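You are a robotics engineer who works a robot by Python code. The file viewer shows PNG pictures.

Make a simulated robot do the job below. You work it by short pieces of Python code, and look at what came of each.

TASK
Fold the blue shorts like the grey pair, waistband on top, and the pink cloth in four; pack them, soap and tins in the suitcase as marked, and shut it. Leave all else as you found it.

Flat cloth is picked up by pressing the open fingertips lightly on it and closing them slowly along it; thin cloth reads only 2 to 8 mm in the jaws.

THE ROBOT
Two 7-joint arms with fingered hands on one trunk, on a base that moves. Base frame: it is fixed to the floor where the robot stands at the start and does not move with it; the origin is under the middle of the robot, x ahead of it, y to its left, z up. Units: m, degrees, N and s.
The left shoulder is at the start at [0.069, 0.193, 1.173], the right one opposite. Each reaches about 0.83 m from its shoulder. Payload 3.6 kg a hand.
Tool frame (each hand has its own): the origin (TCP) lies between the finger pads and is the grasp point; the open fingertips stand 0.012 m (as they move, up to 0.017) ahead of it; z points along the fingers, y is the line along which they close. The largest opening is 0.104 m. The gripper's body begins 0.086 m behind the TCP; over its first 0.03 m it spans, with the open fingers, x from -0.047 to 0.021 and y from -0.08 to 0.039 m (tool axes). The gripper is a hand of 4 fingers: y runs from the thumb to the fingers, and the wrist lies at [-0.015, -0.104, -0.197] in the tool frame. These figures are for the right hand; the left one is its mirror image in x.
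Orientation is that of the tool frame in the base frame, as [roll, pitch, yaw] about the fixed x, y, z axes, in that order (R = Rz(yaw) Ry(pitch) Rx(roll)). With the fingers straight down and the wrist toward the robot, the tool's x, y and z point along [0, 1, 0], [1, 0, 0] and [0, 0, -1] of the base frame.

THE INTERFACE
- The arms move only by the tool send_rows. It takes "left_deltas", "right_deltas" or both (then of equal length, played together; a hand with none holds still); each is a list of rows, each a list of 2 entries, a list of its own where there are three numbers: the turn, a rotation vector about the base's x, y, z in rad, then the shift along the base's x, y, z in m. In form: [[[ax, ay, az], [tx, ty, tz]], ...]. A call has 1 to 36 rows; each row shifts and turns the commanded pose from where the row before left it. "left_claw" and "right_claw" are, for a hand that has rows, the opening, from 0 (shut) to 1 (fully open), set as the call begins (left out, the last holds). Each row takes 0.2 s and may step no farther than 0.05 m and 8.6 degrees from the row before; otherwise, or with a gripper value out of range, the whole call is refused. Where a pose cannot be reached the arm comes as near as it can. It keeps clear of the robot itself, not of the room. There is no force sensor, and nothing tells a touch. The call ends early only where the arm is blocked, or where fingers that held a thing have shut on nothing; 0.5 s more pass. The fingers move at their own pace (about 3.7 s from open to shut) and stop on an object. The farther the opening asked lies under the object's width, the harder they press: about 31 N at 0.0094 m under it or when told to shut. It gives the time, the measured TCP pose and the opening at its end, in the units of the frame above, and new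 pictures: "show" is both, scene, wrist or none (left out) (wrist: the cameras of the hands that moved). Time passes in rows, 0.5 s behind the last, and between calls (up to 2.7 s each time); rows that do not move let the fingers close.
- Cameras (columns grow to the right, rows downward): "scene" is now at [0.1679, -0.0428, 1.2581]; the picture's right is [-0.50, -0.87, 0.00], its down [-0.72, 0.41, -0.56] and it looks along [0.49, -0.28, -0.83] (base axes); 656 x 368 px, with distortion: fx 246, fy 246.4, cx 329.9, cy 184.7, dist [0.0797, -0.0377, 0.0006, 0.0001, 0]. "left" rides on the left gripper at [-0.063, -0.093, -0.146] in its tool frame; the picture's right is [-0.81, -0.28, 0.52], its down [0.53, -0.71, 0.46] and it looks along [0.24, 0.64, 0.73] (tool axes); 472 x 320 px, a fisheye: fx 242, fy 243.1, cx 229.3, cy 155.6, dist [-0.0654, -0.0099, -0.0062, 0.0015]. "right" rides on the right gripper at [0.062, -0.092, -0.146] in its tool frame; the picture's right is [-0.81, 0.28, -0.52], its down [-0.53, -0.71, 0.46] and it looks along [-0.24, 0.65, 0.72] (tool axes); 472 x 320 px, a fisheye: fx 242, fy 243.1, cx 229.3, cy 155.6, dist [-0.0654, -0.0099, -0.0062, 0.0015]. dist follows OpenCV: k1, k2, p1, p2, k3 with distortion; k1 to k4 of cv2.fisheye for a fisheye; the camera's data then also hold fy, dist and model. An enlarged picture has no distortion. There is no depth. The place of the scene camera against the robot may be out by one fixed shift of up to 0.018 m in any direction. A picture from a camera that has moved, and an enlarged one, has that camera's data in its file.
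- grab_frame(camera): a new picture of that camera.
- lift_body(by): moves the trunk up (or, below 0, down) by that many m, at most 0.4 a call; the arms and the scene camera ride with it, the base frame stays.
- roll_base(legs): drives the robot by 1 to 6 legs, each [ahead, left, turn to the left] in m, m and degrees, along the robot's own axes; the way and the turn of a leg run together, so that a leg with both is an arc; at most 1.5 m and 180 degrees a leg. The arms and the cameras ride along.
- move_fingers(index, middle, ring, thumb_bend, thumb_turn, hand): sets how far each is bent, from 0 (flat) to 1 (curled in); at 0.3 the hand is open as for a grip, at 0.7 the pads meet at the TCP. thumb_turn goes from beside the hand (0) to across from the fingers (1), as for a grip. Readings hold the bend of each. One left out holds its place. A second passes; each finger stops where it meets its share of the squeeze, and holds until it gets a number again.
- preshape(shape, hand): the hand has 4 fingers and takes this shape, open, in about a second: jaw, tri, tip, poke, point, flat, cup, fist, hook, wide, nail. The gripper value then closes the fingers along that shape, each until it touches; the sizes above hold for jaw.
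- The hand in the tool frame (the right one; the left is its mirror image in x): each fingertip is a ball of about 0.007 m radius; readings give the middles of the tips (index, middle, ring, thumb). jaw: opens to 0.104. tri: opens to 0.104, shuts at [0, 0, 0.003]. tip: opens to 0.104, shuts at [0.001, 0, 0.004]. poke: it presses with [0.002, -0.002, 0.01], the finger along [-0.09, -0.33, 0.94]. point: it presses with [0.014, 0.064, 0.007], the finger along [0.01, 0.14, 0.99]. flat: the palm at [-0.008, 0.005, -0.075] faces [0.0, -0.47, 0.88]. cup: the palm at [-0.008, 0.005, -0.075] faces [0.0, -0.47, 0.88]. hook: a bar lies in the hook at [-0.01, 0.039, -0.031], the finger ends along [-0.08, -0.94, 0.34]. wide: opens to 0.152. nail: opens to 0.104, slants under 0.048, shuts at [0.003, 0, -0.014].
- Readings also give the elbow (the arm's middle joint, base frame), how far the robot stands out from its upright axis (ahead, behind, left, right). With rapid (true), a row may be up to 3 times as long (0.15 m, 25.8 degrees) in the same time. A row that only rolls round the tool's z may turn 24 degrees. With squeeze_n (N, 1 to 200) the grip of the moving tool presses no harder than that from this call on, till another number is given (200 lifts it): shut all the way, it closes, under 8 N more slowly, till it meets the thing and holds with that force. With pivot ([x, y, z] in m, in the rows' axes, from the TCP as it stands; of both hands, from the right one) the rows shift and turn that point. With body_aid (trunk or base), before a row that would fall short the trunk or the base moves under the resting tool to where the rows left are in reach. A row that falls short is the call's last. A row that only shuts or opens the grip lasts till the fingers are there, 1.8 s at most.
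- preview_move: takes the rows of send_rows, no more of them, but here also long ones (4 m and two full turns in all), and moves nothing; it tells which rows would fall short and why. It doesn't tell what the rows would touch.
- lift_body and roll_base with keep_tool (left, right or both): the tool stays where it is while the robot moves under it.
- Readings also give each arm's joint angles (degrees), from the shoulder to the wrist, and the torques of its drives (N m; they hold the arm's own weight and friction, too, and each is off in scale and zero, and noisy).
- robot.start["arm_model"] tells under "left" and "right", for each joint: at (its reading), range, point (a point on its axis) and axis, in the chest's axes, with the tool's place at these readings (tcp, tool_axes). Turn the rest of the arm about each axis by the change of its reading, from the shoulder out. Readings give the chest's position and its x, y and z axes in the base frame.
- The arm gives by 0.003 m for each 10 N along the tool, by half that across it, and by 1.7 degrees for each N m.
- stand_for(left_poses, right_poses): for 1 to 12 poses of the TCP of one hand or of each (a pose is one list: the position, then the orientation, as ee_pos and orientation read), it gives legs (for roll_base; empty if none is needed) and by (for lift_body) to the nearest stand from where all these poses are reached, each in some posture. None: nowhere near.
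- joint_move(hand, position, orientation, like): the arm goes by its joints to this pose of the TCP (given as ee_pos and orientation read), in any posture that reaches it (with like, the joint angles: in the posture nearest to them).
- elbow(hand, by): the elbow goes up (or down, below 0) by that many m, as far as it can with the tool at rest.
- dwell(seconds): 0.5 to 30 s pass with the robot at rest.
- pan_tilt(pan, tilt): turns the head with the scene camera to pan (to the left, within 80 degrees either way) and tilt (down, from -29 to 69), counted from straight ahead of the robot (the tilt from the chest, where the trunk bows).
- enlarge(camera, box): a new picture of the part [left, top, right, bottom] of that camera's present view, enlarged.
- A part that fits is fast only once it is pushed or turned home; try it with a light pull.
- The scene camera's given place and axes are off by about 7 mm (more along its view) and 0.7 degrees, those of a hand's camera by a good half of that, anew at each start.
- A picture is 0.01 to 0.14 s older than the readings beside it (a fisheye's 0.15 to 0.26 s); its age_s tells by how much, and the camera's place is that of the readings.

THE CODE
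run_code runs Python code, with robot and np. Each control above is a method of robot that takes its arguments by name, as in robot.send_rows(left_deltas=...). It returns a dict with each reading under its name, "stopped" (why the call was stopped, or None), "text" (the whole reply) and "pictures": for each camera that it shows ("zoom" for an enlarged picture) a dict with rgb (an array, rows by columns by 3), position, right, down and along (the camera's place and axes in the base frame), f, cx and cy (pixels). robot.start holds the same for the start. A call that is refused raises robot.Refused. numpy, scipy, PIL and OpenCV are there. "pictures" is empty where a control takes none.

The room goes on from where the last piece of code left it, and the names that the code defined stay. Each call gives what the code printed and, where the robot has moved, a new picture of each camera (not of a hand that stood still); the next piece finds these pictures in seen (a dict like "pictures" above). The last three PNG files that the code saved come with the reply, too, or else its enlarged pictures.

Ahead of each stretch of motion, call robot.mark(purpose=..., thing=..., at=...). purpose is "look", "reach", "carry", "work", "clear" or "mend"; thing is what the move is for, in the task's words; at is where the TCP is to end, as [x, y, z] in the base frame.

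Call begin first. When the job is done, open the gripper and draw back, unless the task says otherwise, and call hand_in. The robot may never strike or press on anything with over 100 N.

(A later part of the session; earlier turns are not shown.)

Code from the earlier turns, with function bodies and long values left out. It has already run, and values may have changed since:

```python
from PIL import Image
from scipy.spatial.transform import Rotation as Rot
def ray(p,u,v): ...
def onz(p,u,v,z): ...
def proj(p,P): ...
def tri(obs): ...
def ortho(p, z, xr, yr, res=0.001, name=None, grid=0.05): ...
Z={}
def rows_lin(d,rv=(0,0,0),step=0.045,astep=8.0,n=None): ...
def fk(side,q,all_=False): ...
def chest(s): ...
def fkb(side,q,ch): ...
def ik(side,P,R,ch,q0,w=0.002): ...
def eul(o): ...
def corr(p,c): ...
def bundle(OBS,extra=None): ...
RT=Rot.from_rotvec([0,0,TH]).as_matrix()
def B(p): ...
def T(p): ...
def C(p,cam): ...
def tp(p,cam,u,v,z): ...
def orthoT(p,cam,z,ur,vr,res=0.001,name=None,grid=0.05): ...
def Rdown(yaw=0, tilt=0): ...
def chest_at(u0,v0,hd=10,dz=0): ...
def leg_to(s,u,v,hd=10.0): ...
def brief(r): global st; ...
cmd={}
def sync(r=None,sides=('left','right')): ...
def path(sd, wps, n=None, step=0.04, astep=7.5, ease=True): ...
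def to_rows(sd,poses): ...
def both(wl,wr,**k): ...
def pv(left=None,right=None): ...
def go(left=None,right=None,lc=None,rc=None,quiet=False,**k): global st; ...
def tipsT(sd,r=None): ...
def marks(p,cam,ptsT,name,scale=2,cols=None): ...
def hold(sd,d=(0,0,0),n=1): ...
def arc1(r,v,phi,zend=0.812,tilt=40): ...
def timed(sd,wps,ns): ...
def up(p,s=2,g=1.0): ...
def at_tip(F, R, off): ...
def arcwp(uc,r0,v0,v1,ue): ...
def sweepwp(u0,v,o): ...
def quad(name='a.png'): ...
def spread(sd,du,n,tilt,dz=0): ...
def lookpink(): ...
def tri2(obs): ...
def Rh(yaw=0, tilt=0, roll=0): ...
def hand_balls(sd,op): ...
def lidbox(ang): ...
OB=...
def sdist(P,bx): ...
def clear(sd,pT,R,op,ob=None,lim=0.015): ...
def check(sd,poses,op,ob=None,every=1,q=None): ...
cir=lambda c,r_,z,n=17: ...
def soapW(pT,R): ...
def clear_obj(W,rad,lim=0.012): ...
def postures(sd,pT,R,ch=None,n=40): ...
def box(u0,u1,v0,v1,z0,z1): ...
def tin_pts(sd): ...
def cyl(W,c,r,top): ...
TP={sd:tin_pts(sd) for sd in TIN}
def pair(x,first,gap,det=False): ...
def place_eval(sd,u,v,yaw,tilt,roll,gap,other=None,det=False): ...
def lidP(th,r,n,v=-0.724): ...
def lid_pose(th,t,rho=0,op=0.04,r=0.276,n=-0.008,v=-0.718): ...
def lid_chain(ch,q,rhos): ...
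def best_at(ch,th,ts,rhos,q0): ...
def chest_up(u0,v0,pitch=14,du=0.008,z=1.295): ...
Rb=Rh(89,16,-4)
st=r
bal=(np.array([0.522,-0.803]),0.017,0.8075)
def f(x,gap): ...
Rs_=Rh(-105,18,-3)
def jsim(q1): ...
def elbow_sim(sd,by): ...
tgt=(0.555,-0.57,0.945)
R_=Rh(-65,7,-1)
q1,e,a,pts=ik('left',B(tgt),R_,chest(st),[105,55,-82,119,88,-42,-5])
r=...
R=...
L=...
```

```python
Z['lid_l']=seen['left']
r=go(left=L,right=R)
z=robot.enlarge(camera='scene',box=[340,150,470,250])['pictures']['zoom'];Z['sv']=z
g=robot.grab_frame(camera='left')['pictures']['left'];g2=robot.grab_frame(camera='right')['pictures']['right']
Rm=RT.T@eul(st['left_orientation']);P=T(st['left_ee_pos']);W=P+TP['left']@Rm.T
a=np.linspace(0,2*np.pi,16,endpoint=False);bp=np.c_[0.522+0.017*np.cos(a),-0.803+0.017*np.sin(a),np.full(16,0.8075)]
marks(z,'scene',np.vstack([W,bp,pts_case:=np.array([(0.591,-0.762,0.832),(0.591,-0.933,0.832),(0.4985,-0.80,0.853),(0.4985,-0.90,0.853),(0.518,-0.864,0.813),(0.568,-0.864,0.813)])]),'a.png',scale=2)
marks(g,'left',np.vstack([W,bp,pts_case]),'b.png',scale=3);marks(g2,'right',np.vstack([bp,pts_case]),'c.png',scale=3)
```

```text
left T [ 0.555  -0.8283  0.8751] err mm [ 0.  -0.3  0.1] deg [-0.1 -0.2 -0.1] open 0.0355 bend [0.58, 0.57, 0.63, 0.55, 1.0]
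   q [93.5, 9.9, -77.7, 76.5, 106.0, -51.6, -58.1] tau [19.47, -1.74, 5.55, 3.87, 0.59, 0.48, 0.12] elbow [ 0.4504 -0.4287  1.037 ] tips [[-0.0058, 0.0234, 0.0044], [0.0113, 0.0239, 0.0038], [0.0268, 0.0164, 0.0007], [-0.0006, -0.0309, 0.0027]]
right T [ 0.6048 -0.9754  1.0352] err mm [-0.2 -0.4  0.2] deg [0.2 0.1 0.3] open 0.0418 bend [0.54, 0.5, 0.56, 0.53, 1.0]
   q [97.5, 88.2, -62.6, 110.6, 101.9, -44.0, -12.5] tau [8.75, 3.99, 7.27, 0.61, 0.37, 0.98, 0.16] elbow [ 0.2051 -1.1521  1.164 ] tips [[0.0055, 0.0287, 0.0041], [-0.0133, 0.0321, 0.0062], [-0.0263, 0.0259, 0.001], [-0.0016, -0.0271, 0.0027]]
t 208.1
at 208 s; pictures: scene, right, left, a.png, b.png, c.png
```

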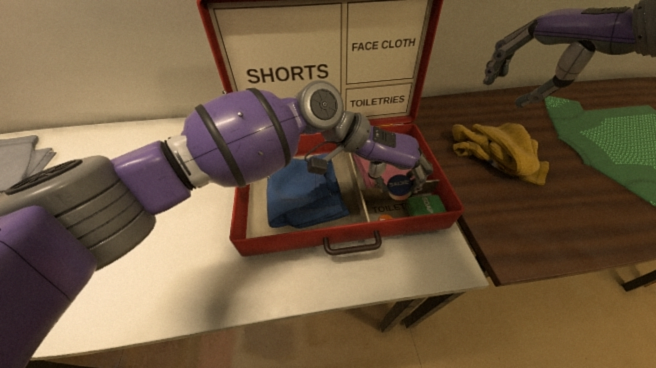

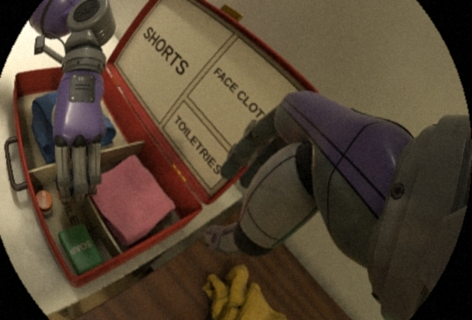

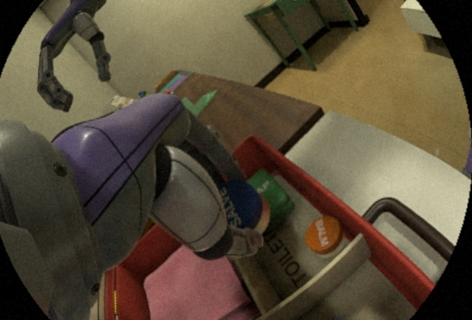

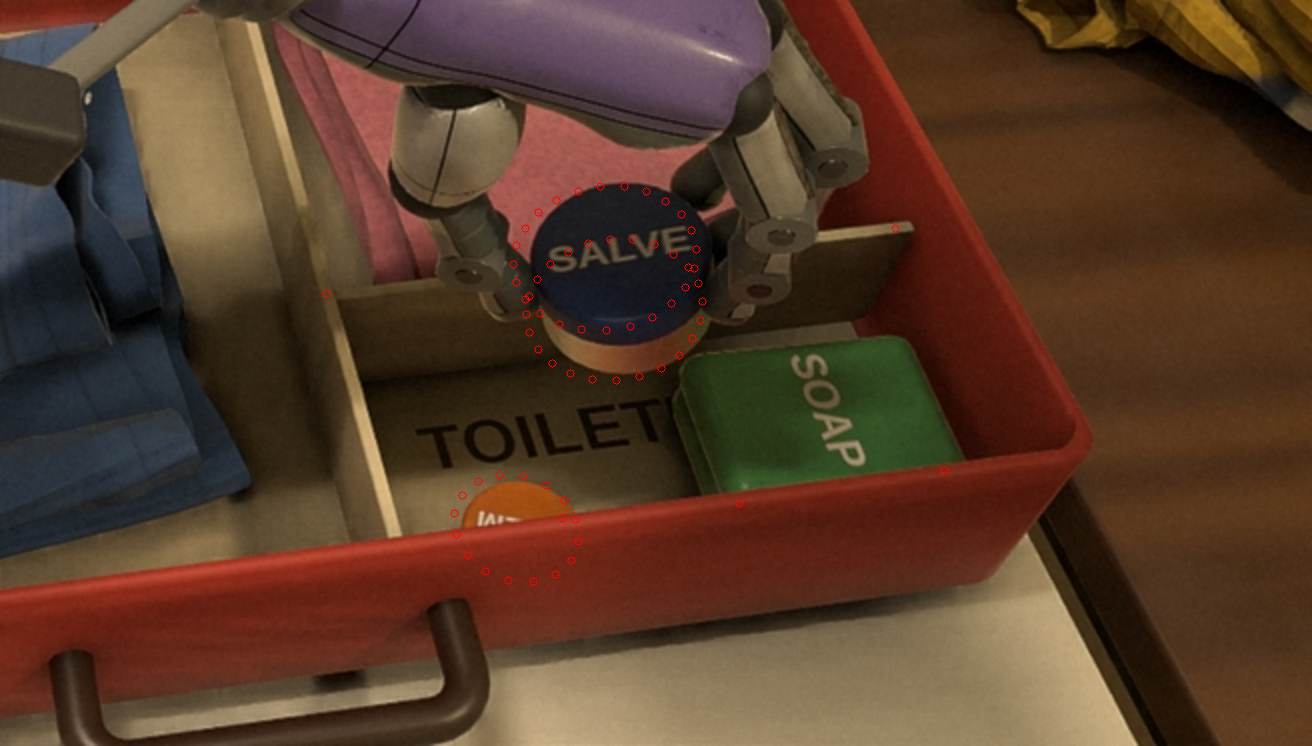

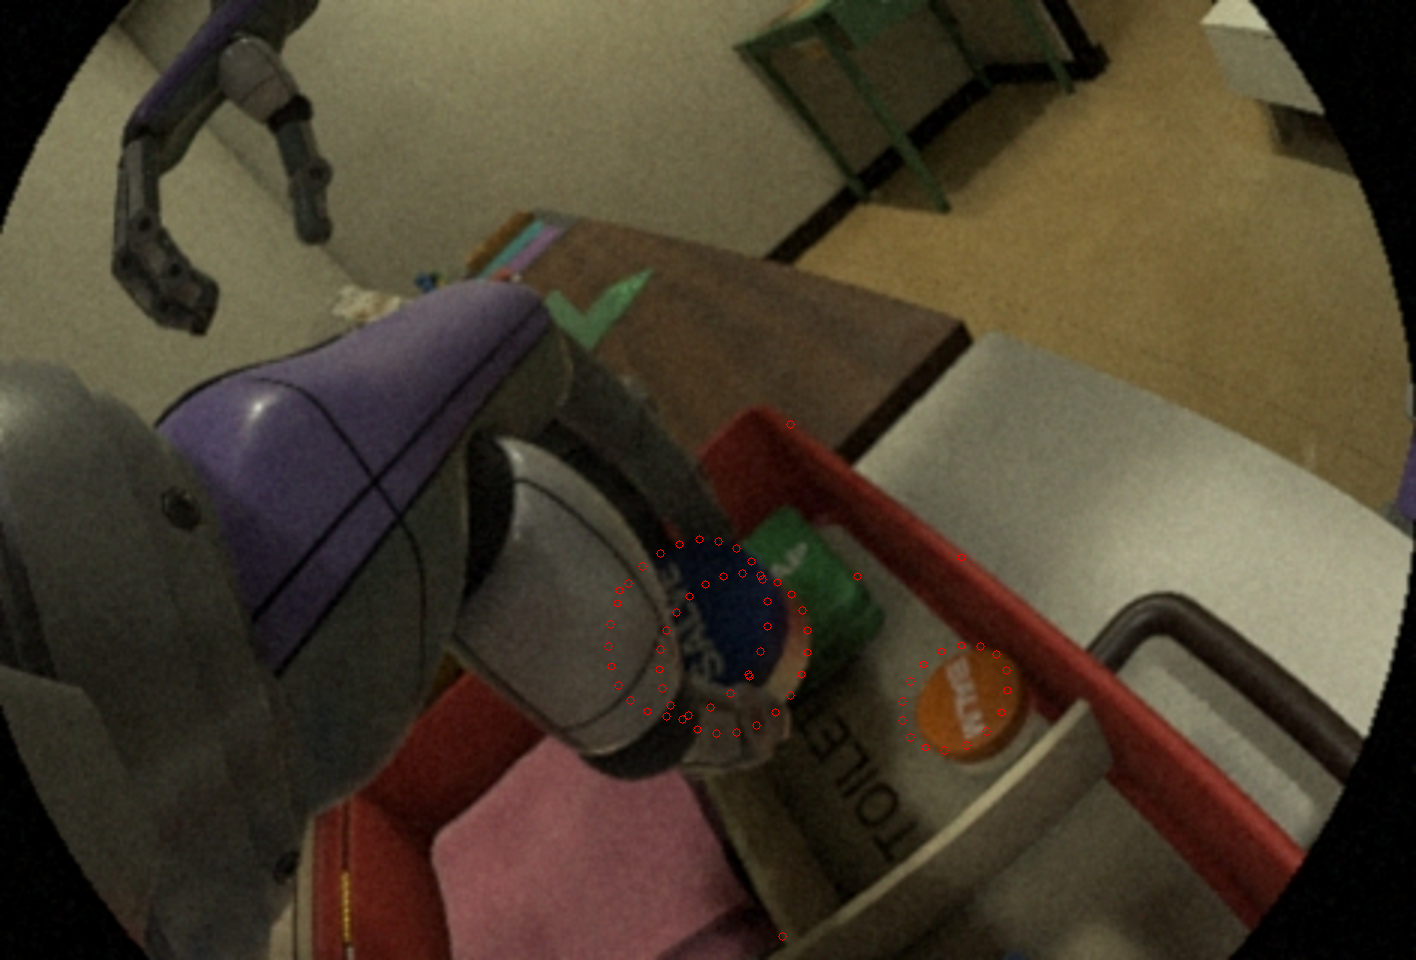

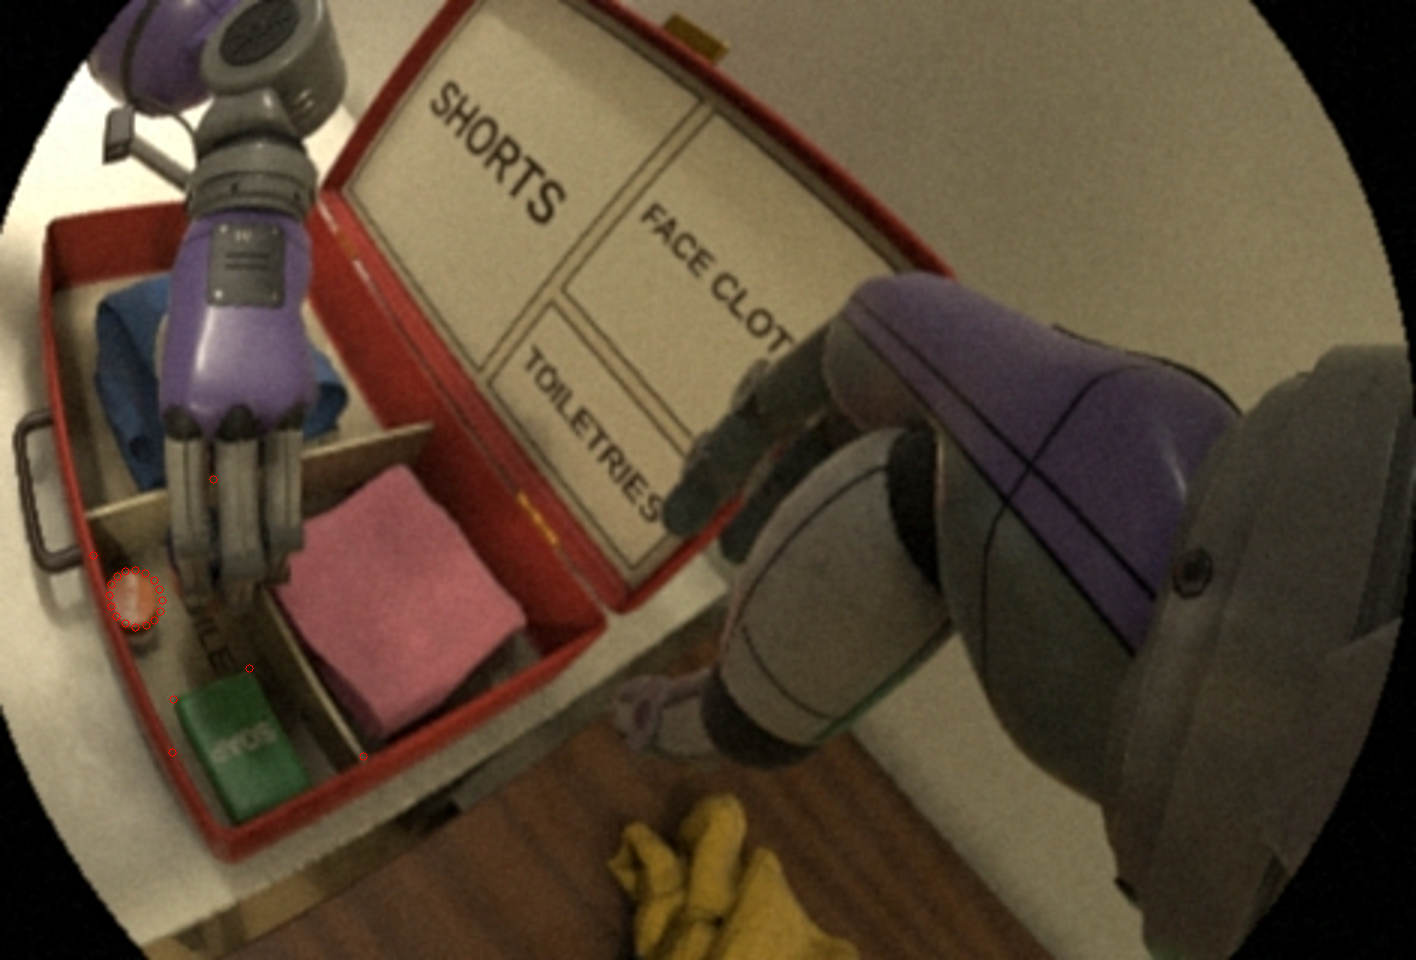

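```python
Z['lid_r']=g2
print(place_eval('left',0.557,-0.832,-106,19,-4,0.003,other=bal,det=True))
Rs2=Rh(-106,19,-4)
L=timed('left',[((0.5535,-0.831,0.84),Rs2),((0.553,-0.8315,0.8175),Rs2)],[2,3])
pv(left=L)
for p,r_ in L: print(np.round(T(p),3),clear('left',T(p),r_,0.037,lim=0.009))
r=go(left=L)
z=robot.enlarge(camera='scene',box=[340,160,460,250])['pictures']['zoom'];up(z,2,0.7).save('z.png')
```

```text
(array([ 0.5532, -0.8321,  0.8166]), {'div': 0.0063, 'cross': 0.0103, 't_cross': 0.0087, 'soap': 0.0028, 't_soap': 0.0063, 't_other': 0.008})
every row is in reach
left fingertips at the last pose, as now bent (base frame): [[0.68, -0.745, 0.821], [0.697, -0.748, 0.822], [0.714, -0.742, 0.825], [0.693, -0.695, 0.805]]
[ 0.554 -0.83   0.855] {}
[ 0.554 -0.831  0.84 ] {}
[ 0.553 -0.831  0.83 ] {}
[ 0.553 -0.831  0.822] {'cross': (0.0088, 14), 'soap': (0.0073, 7)}
[ 0.553 -0.832  0.818] {'div': (0.0075, 26), 'cross': (0.0089, 14), 'soap': (0.0035, 7)}
left T [ 0.553  -0.8318  0.8177] err mm [-0.  -0.3  0.2] deg [ 0.3 -0.1  0. ] open 0.0355 bend [0.58, 0.57, 0.63, 0.55, 1.0]
   q [87.8, 7.6, -78.6, 69.6, 107.1, -49.8, -68.1] tau [18.59, -2.76, 4.79, 4.36, 0.55, 0.47, 0.06] elbow [ 0.437  -0.4416  1.009 ] tips [[-0.0058, 0.0234, 0.0044], [0.0113, 0.0239, 0.0038], [0.0268, 0.0164, 0.0007], [-0.0006, -0.0309, 0.0027]]
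t 209.5
at 210 s; pictures: scene, left, z.png
```

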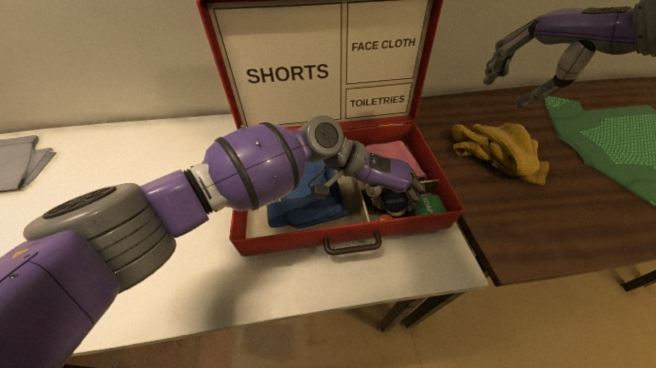

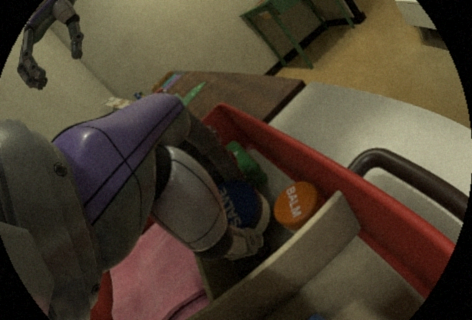

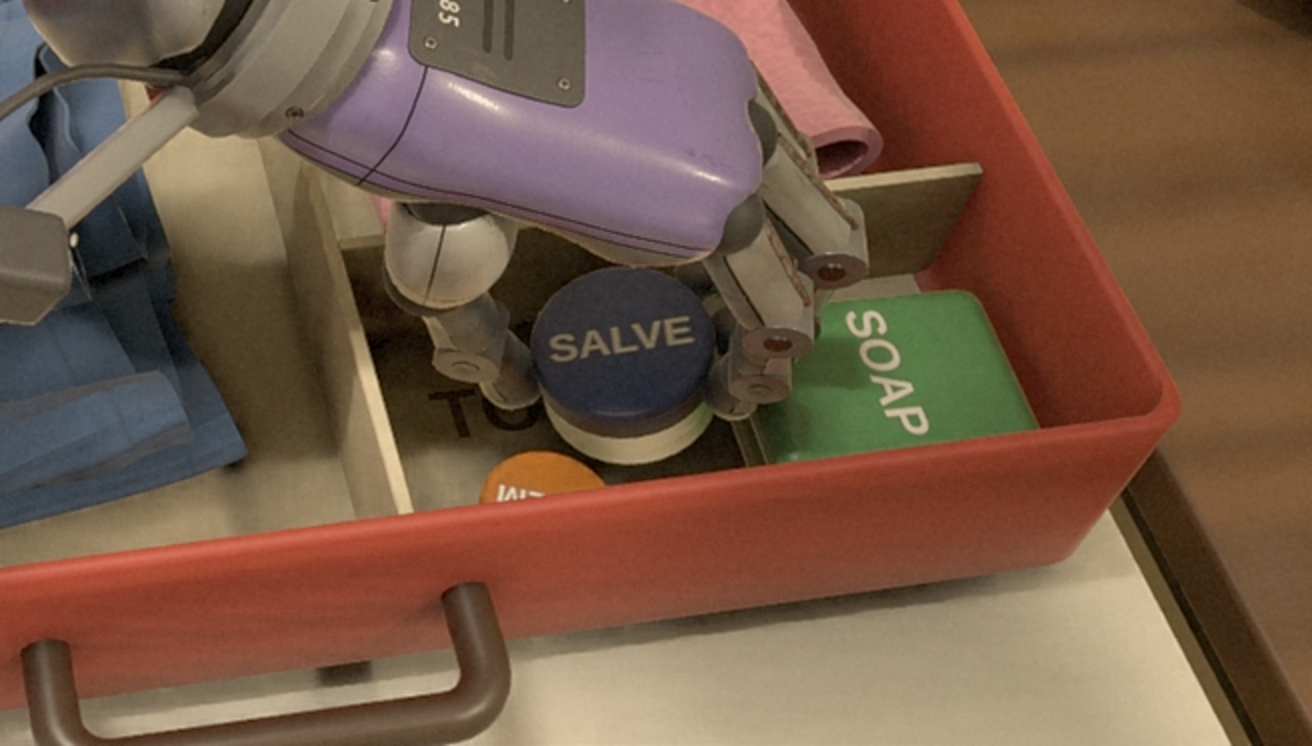

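```python
robot.mark(purpose='clear',thing='salve tin',at=[float(x) for x in B([0.50,-0.42,1.02])])
r=robot.move_fingers(index=0.535,middle=0.53,ring=0.56,thumb_bend=0.505,hand='left');st=r
print(r['left_opening'],r['left_bend'],T(r['left_ee_pos']),r.get('stopped'));print(tipsT('left'))
z=robot.enlarge(camera='scene',box=[340,160,460,250])['pictures']['zoom'];up(z,2,0.7).save('z.png')
```

```text
0.0488 [0.53, 0.53, 0.56, 0.5, 1.0] [ 0.5528 -0.8318  0.8175] None
[[ 0.538  -0.8581  0.8229]
 [ 0.5549 -0.8636  0.8244]
 [ 0.5714 -0.863   0.8276]
 [ 0.5628 -0.8023  0.8036]]
at 211 s; pictures: scene, left, z.png
```

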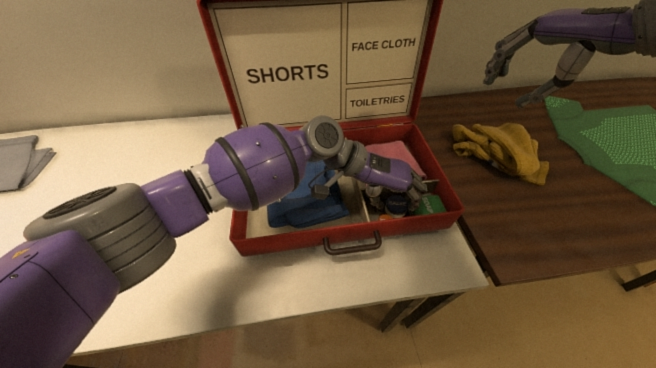

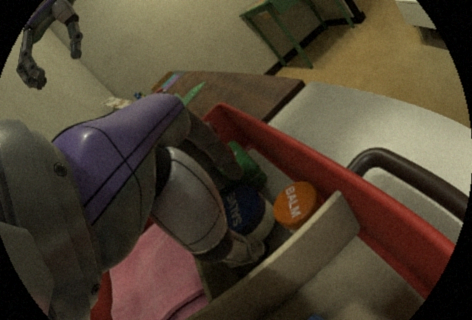

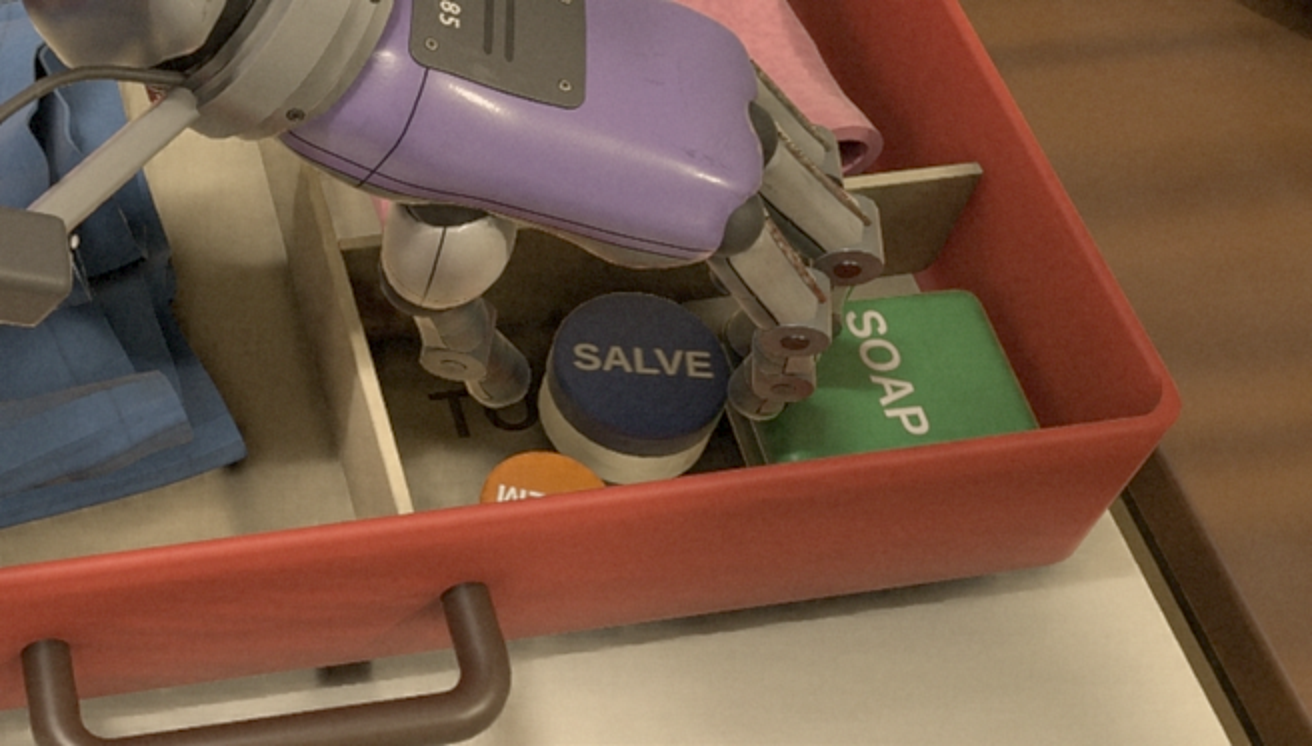

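```python
r=robot.lift_body(by=0.12);brief(r);sync();print(r['chest position'],r['chest axes'],r['trunk travel left (down, up)'])
z=robot.enlarge(camera='scene',box=[220,0,480,150])['pictures']['zoom'];up(z,2,0.8).save('z.png')
```

```text
t 212.6 stopped None
left T [ 0.5523 -0.8319  0.9364] ori [160.8, -4.0, -6.0] open 0.0485 q [61.6, -7.5, -44.8, 46.8, 82.7, -71.0, -81.3] elbowT [ 0.362  -0.5157  1.114 ]
right T [ 0.6047 -0.9762  1.1533] ori [164.1, -0.1, 130.9] open 0.0418 q [59.6, 74.3, -35.9, 100.1, 92.9, -52.8, -13.5] elbowT [ 0.2068 -1.1362  1.245 ]
base [ 0.0957 -0.6498] 10.2 out [0.57, 0.26, 0.26, 0.56]
[0.2061, -0.6222, 1.2995] [[0.964, 0.1735, -0.2015], [-0.1771, 0.9842, 0.0], [0.1983, 0.0357, 0.9795]] [-0.517, 0.019]
at 213 s; pictures: scene, right, left, z.png
```

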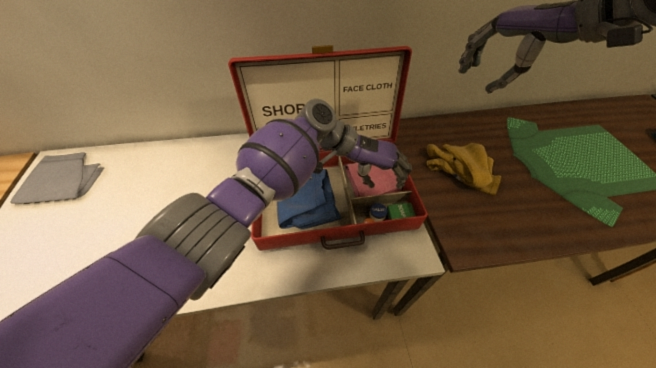

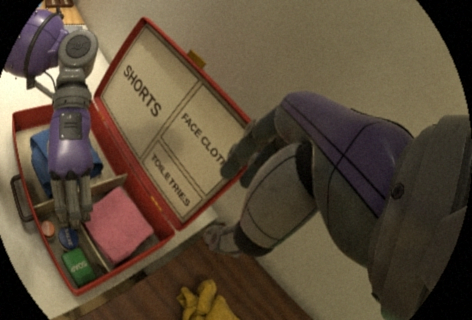

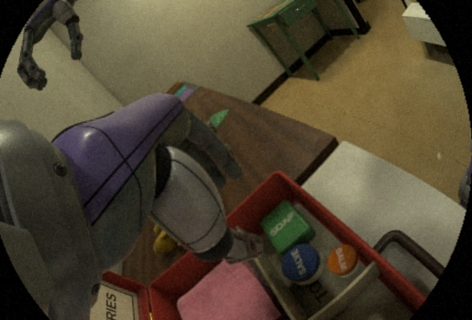

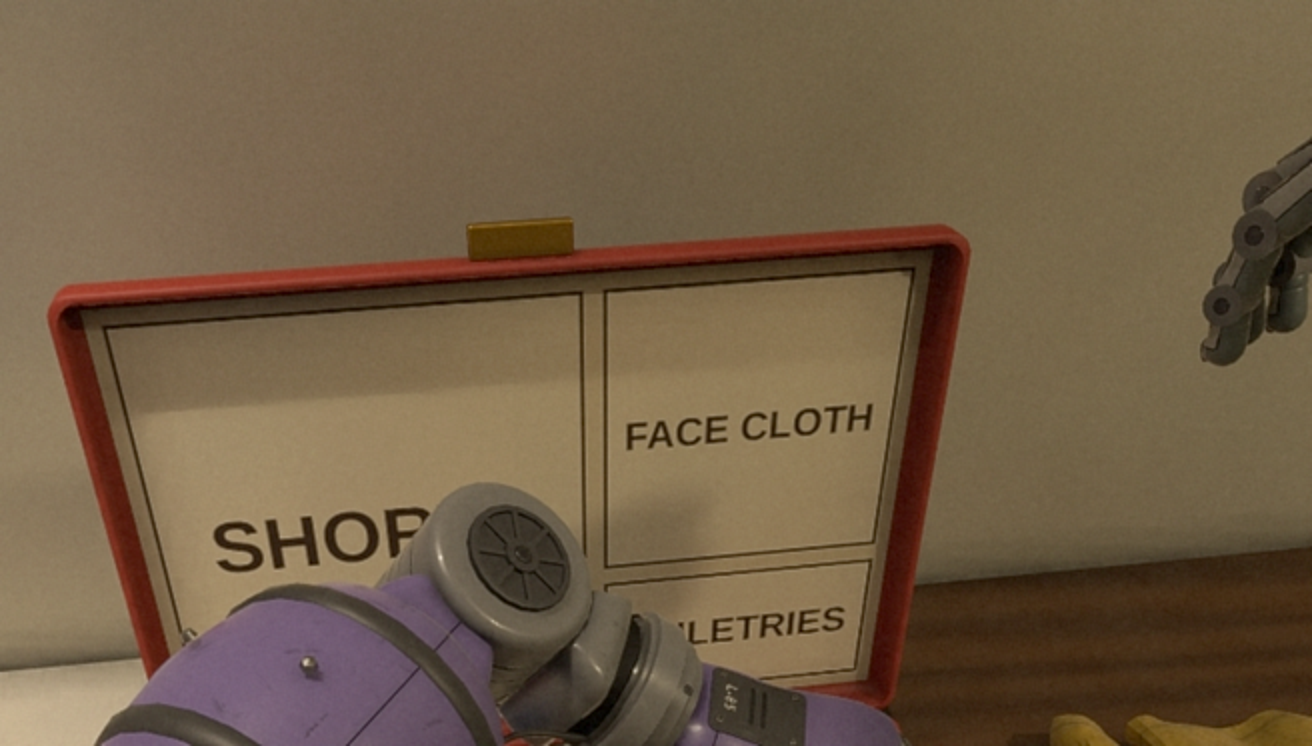

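```python
zt=robot.enlarge(camera='scene',box=[290,30,356,70])['pictures']['zoom'];Z['tab_s']=zt
zr=robot.enlarge(camera='right',box=[160,30,235,85])['pictures']['zoom'];Z['tab_r']=zr
tabp=[lidP(102.4,r_,n_,v_) for r_ in (0.267,0.285) for n_ in (0.0,) for v_ in (-0.70,-0.748)]
marks(zt,'scene',tabp,'a.png',scale=2);marks(zr,'right',tabp,'b.png',scale=2)
im=marks(Z['lid_l'],'left',tabp,None,scale=8);Image.fromarray(im[400:900,200:800]).save('c.png')
print(zt['rgb'].shape,zr['rgb'].shape)
```

```text
(373, 656, 3) (472, 472, 3)
at 213 s; pictures: a.png, b.png, c.png
```

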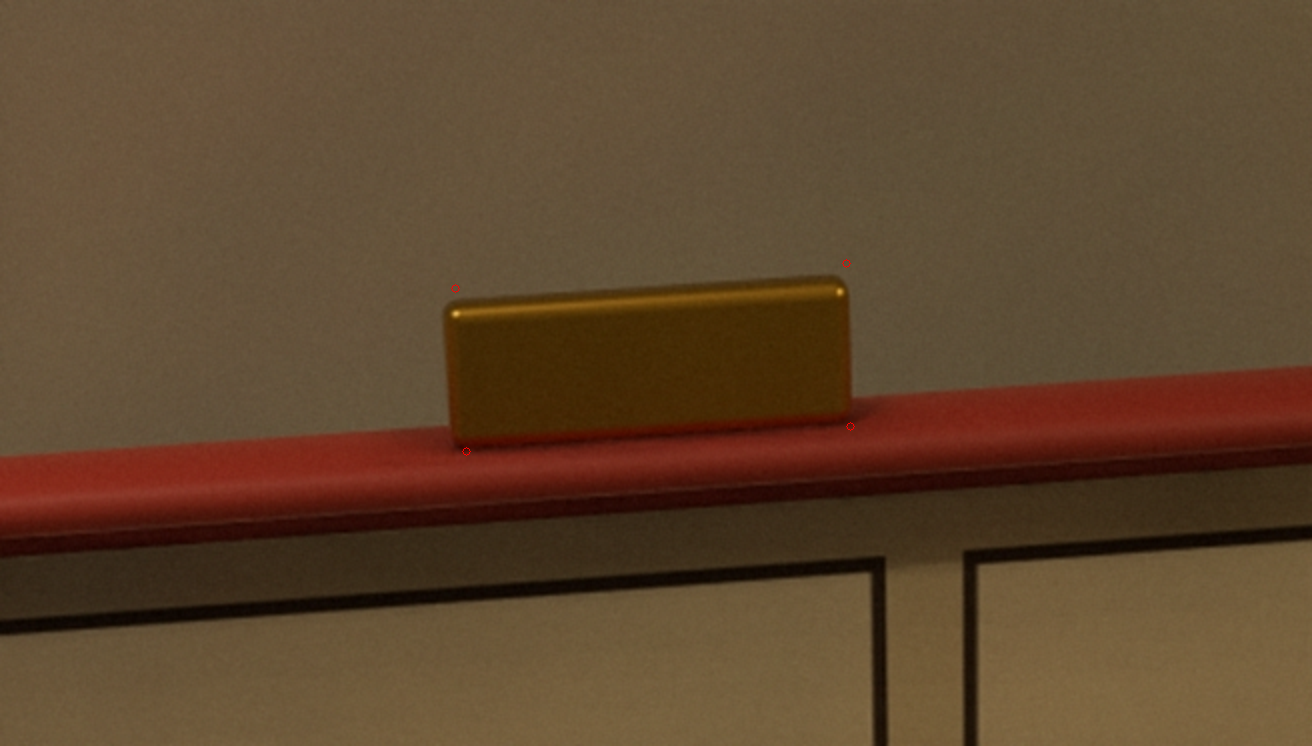

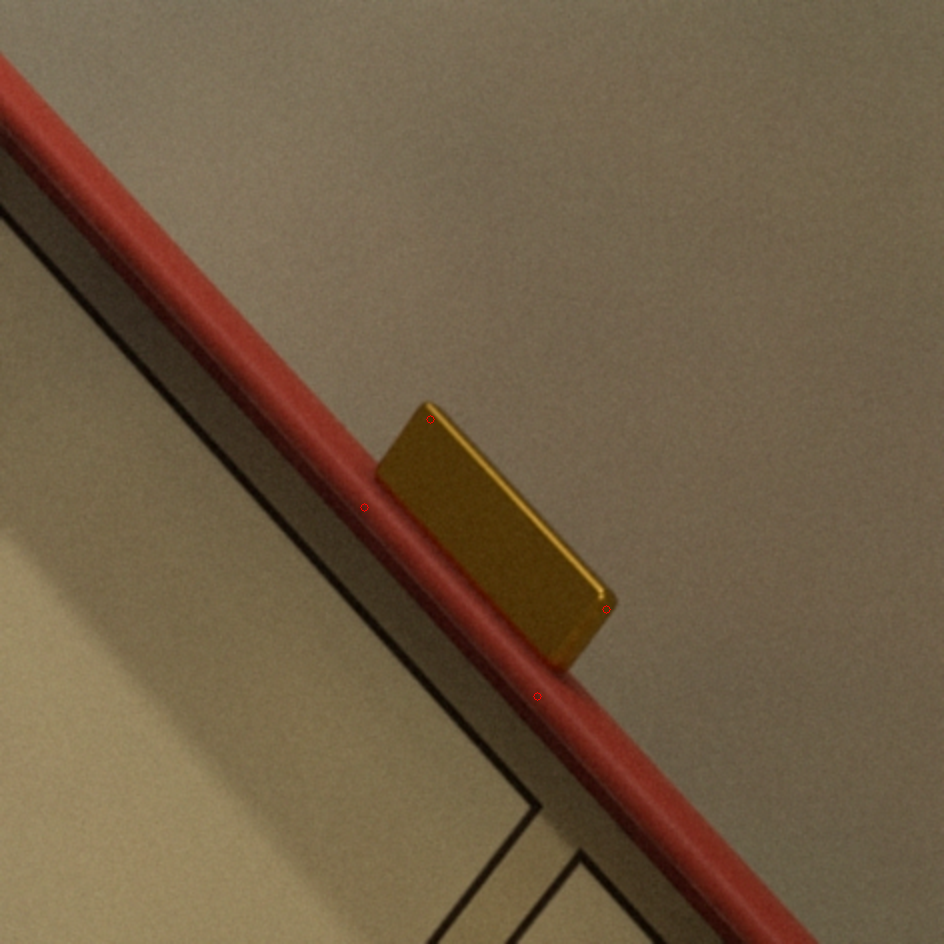

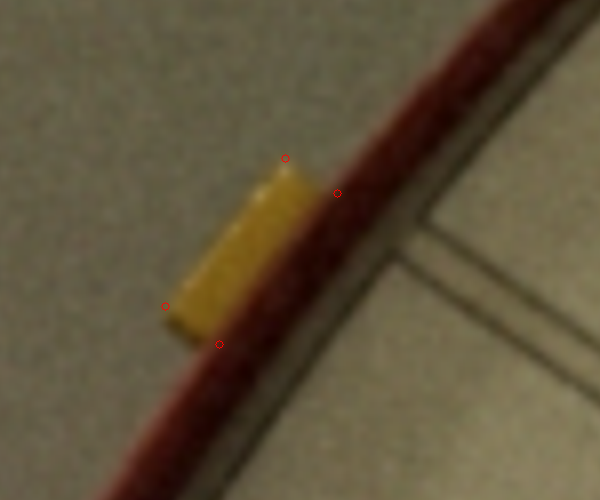

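```python
def rn(p,th=102.4):
    a=np.radians(th);d=np.array([p[0]-0.764,p[2]-0.853]);return round(float(d@[-np.cos(a),np.sin(a)]),4),round(float(d@[np.sin(a),np.cos(a)]),4)
for nm,obs in (('TL',[(zt,'scene',223,155),(zr,'right',212,201),(Z['lid_l'],'left',45.3,89.0)]),('TR',[(zt,'scene',423.5,143),(zr,'right',303,300),(Z['lid_l'],'left',60.3,69.8)]),
               ('BL',[(zt,'scene',227,223),(zr,'right',188,236)]),('BR',[(zt,'scene',425,210),(zr,'right',277,332)])):
    p,e=tri2(obs);print(nm,np.round(p,4),e,rn(p))
    if len(obs)==3:
        p,e=tri2(obs[1:]);print('  hands',np.round(p,4),e,rn(p))
zh=robot.enlarge(camera='right',box=[120,170,200,240])['pictures']['zoom']
hp=[(0.764,v_,0.853) for v_ in np.arange(-0.94,-0.70,0.02)]
marks(zh,'right',hp,'a.png',scale=2)
marks(Z['cs4'],'scene',hp,None)
im=marks(Z['lid_l'],'left',[(0.764,v_,0.853) for v_ in np.arange(-0.94,-0.49,0.02)]+[(0.494,v_,0.853) for v_ in np.arange(-0.94,-0.49,0.02)],'b.png',scale=3)
```

```text
TL [ 0.8246 -0.6982  1.1305] [0.0015, 0.0023, 0.001] (0.2841, -0.0004)
  hands [ 0.8254 -0.6978  1.1311] [0.0016, 0.0016] (0.2848, 0.0002)
TR [ 0.8247 -0.7474  1.1306] [0.0018, 0.0018, 0.0005] (0.2842, -0.0003)
  hands [ 0.8256 -0.7472  1.1313] [0.0009, 0.0009] (0.285, 0.0004)
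BL [ 0.8205 -0.6986  1.1174] [0.0024, 0.0024] (0.2703, -0.0016)
BR [ 0.8199 -0.7479  1.1177] [0.0025, 0.0025] (0.2705, -0.0022)
at 213 s; pictures: a.png, b.png
```

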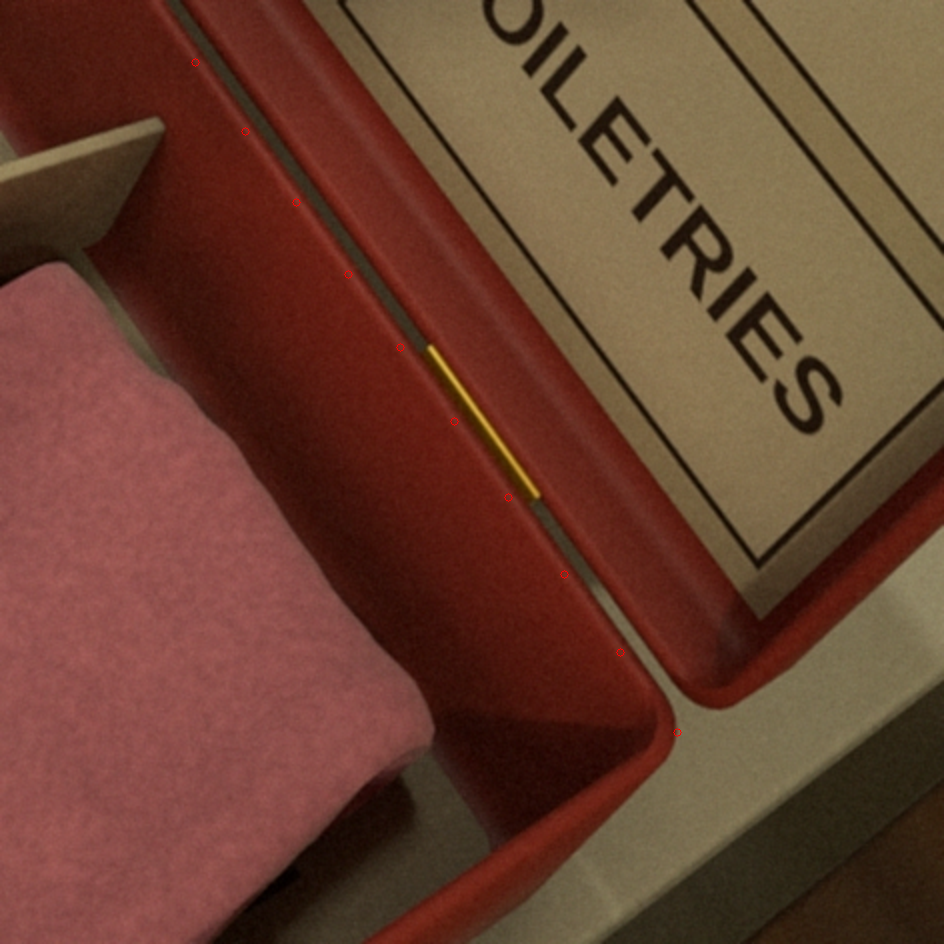

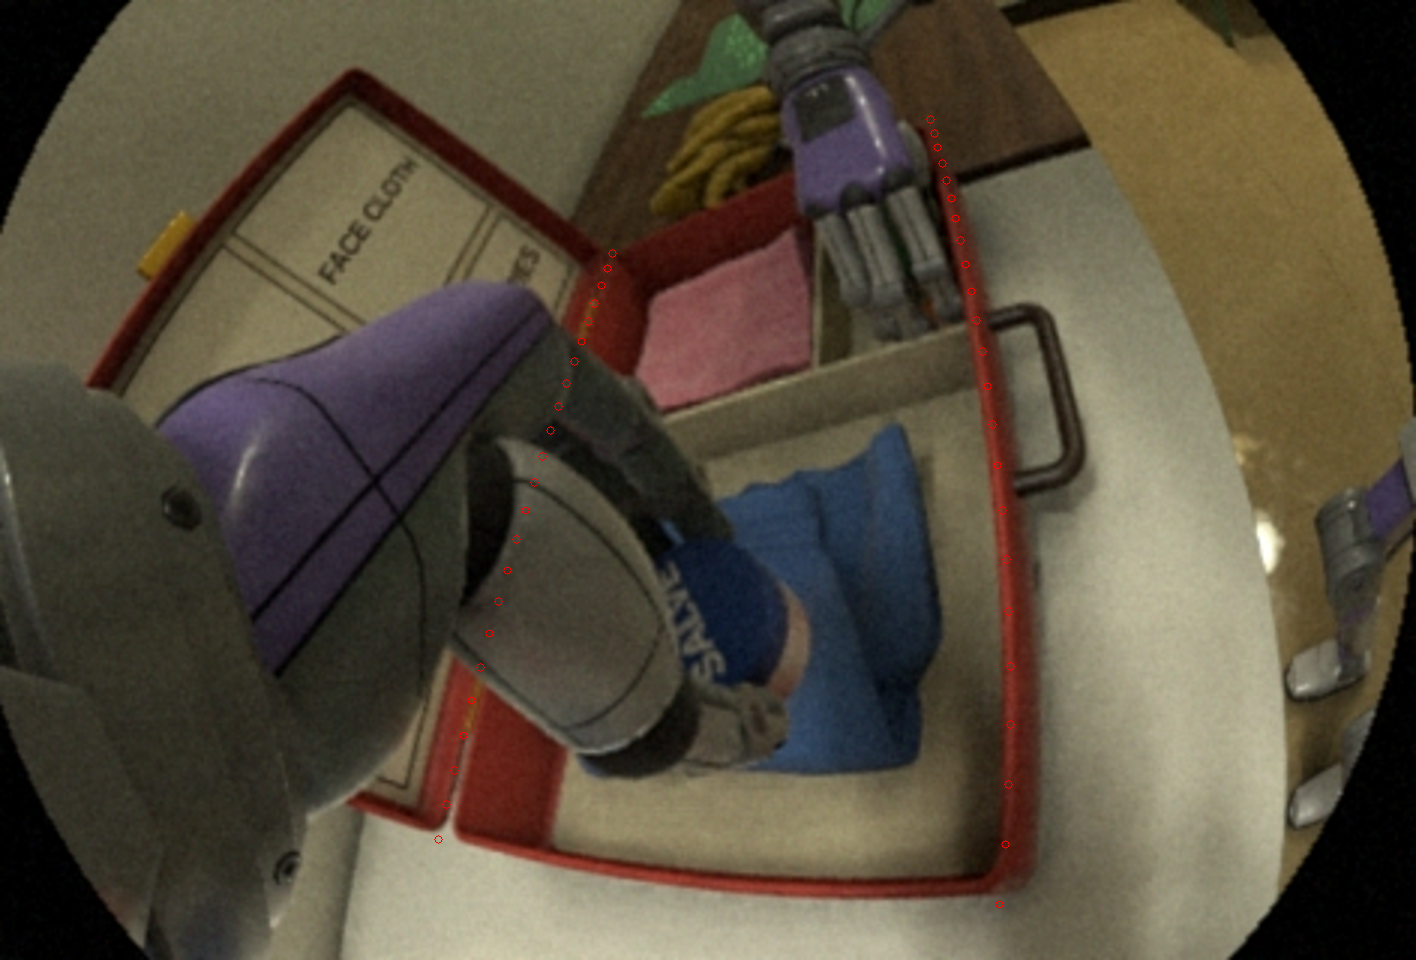

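```python
def lidP(th,r,n,v=-0.723):
    a=np.radians(th);return np.array([0.7645-r*np.cos(a)+n*np.sin(a),v,0.8535+r*np.sin(a)+n*np.cos(a)])
def lidbox2(th):
    a=np.radians(th);er=np.array([-np.cos(a),0,np.sin(a)]);en=np.array([np.sin(a),0,np.cos(a)]);A=np.array([er,[0,1,0],en])
    A0=OB['lid'][2]
    return {'lid':(lidP(th,0.135,0.008,-0.721),np.array([0.135,0.219,0.015]),A.T if abs(A0[0,2]-A0[2,0])>1e-6 else A.T),'tab':(lidP(th,0.277,0.0025),np.array([0.0075,0.025,0.0025]),A.T)}
VT=-0.714
def Rl(t,rho): return Rh(0,t,0)@Rot.from_euler('y',rho,degrees=True).as_matrix()
def by_fing(th,t,r,n,op,rho=3): R_=Rl(t,rho);return lidP(th,r,n,VT)-RT.T@R_@np.array([0,op/2+0.007,0.004]),R_
def by_thumb(th,t,r,n,op,rho=3): R_=Rl(t,rho);return lidP(th,r,n,VT)-RT.T@R_@np.array([0,-op/2-0.008,0.003]),R_
op=0.028
p0,R0=by_fing(102.4,14,0.279,0.018,op);ph,_=by_fing(102.4,14,0.315,0.018,op);print(p0,ph)
R=timed('right',[((0.66,-0.88,1.175),Rh(19,15,0)),((0.77,-0.755,1.18),Rh(4,14,1)),(ph,R0)],[4,5,5])
L=timed('left',[((0.545,-0.76,0.96),Rh(-94,18,-3)),((0.51,-0.53,1.0),Rh(-58,18,0)),((0.46,-0.33,1.02),Rh(-28,20,0))],[3,5,6])
pv(left=L,right=R);check('right',R,op,ob=lidbox2(102.4));check('left',L,0.1)
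print(clear('right',p0,R0,op,ob=lidbox2(102.4),lim=0.02))
S1=[by_fing(102.4,14,0.296,0.018,op),(p0,R0)]+[by_fing(th,t,0.279,0.012,op) for th,t in ((101.5,14),(98,13),(94,12),(90,11.5),(86,11.5),(82,13),(78,16),(74.5,19),(72,21))]
S2=[by_thumb(th,t,0.275,-0.007,0.038,rho) for th,t,rho in ((64,22,4),(58,22,6),(52,23,9),(46,25,12),(40,27,14),(34,31,15),(28,35,15),(22,40,15),(16,46,15),(11,50,15),(6,55,15),(3,57,15),(1,58,15))]
tb=lambda S:[(B(p),r_) for p,r_ in S]
pv(right=[R[4],R[8],R[-1]]+tb(S1)+tb(S2),left=[L[4],L[8]]+[L[-1]]*(len(S1)+len(S2)+1))
```

```text
[ 0.8206 -0.7142  1.1209] [ 0.8284 -0.7142  1.1561]
every row is in reach
left fingertips at the last pose, as now bent (base frame): [[0.536, -0.259, 1.027], [0.542, -0.243, 1.027], [0.543, -0.227, 1.03], [0.482, -0.234, 1.007]]
right fingertips at the last pose, as now bent (base frame): [[0.966, -0.548, 1.161], [0.975, -0.567, 1.159], [0.97, -0.581, 1.163], [0.914, -0.565, 1.148]]
0 [ 63.  70. -37. 102.  84. -55.  -3.] 0.0 {} arm {}
4 [ 76.  49. -46. 100.  55. -69.  25.] 0.0 {} arm {}
8 [ 87.  23. -55.  74.  36. -73.  36.] 0.0 {} arm {}
12 [ 91.  10. -55.  51.  34. -63.  35.] 0.0 {} arm {}
0 [ 58.  -2. -45.  58.  80. -70. -73.] 0.0 {} arm {}
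4 [ 43.  22. -36.  98.  72. -67. -43.] 0.0 {} arm {}
8 [ 18.  45. -10. 121.  72. -59. -26.] 0.0 {} arm {}
12 [-10.  46.  24. 126.  75. -56. -25.] 0.0 {} arm {}
{'lid': (0.001, 7), 'tab': (0.0044, 14)}
every row is in reach
left fingertips at the last pose, as now bent (base frame): [[0.536, -0.259, 1.027], [0.542, -0.243, 1.027], [0.542, -0.227, 1.03], [0.482, -0.234, 1.007]]
right fingertips at the last pose, as now bent (base frame): [[0.633, -0.607, 0.9], [0.644, -0.624, 0.9], [0.642, -0.638, 0.896], [0.606, -0.62, 0.852]]
at 213 s; pictures: scene
```

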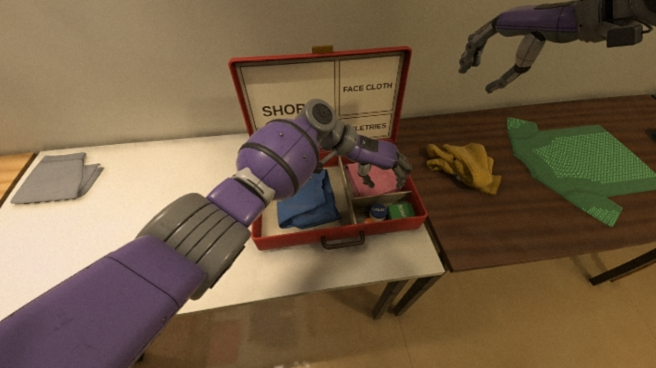

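```python
robot.mark(purpose='reach',thing='suitcase lid',at=[float(x) for x in B(p0)])
r=go(left=L,right=R,lc=1.0,rc=0.27)
z=robot.enlarge(camera='scene',box=[240,130,440,260])['pictures']['zoom'];up(z,2,0.75).save('z.png');Z['packed']=z
zr=robot.enlarge(camera='right',box=[160,130,300,280])['pictures']['zoom'];Z['tab_r2']=zr
tabp=[lidP(102.4,r_,n_,v_) for r_ in (0.2695,0.2845) for n_ in (0.0,0.005) for v_ in (-0.698,-0.748)]+[lidP(102.4,0.2695,n_,-0.66) for n_ in (-0.007,0.023)]
marks(zr,'right',np.vstack([tabp,tipsT('right')]),'b.png',scale=2);print(tipsT('right'),[rn(p) for p in tipsT('right')])
```

```text
Traceback (most recent call last):
  File "code135", line 2, in <module>
    r=go(left=L,right=R,lc=1.0,rc=0.27)
  File "code20", line 44, in go
    r=robot.send_rows(**a,**k)
Refused: row 6 steps farther than a row can; nothing moved
at 213 s; pictures: scene
```

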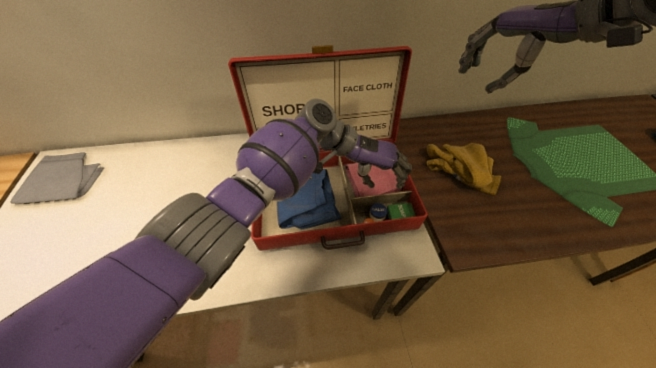

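```python
R=timed('right',[((0.66,-0.88,1.175),Rh(19,15,0)),((0.77,-0.755,1.18),Rh(4,14,1)),(ph,R0)],[5,6,5])
L=timed('left',[((0.545,-0.76,0.96),Rh(-94,18,-3)),((0.51,-0.53,1.0),Rh(-58,18,0)),((0.46,-0.33,1.02),Rh(-28,20,0))],[3,6,7])
print([round(max(np.linalg.norm(x[1]) for x in to_rows(sd,P_)),4) for sd,P_ in (('left',L),('right',R))])
r=go(left=L,right=R,lc=1.0,rc=0.27)
z=robot.enlarge(camera='scene',box=[240,130,440,260])['pictures']['zoom'];up(z,2,0.75).save('z.png');Z['packed']=z
zr=robot.enlarge(camera='right',box=[160,130,300,280])['pictures']['zoom'];Z['tab_r2']=zr
tabp=[lidP(102.4,r_,n_,v_) for r_ in (0.2695,0.2845) for n_ in (0.0,0.005) for v_ in (-0.698,-0.748)]+[lidP(102.4,0.2695,n_,-0.66) for n_ in (-0.007,0.023)]
marks(zr,'right',np.vstack([tabp,tipsT('right')]),'b.png',scale=2);print(tipsT('right'),[rn(p) for p in tipsT('right')])
```

```text
[np.float64(0.0431), np.float64(0.0313)]
left T [ 0.4603 -0.3293  1.0211] err mm [0.3 0.7 1.1] deg [0.2 0.1 0. ] open 0.1017 bend [0.31, 0.3, 0.3, 0.33, 0.97]
   q [-24.3, 55.7, 29.8, 125.9, 77.9, -42.4, -19.5] tau [4.65, 6.9, 4.5, 4.96, 0.17, 0.81, 0.11] elbow [ 0.0375 -0.1904  1.149 ] tips [[-0.0062, 0.0579, 0.0031], [0.0107, 0.0579, 0.0043], [0.0273, 0.0586, 0.001], [0.0003, -0.0606, 0.002]]
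right T [ 0.8286 -0.7138  1.1578] err mm [0.3 0.4 1.7] deg [-0.3 -0.2  0.4] open 0.0285 bend [0.6, 0.59, 0.59, 0.59, 1.0]
   q [91.0, 7.9, -53.6, 46.2, 33.2, -60.7, 33.4] tau [21.21, -1.01, 3.74, 4.66, -0.16, 0.78, 0.29] elbow [ 0.4242 -0.8597  1.256 ] tips [[0.006, 0.0213, 0.004], [-0.0108, 0.0226, 0.0045], [-0.0273, 0.022, 0.0003], [-0.0001, -0.022, 0.0029]]
t 216.6
[[ 0.8501 -0.7075  1.1594]
 [ 0.8518 -0.7242  1.1585]
 [ 0.8506 -0.7409  1.1617]
 [ 0.808  -0.714   1.1496]] [(0.3178, 0.0183), (0.3172, 0.0202), (0.32, 0.0183), (0.2991, -0.0207)]
at 217 s; pictures: scene, right, left, z.png, b.png
```

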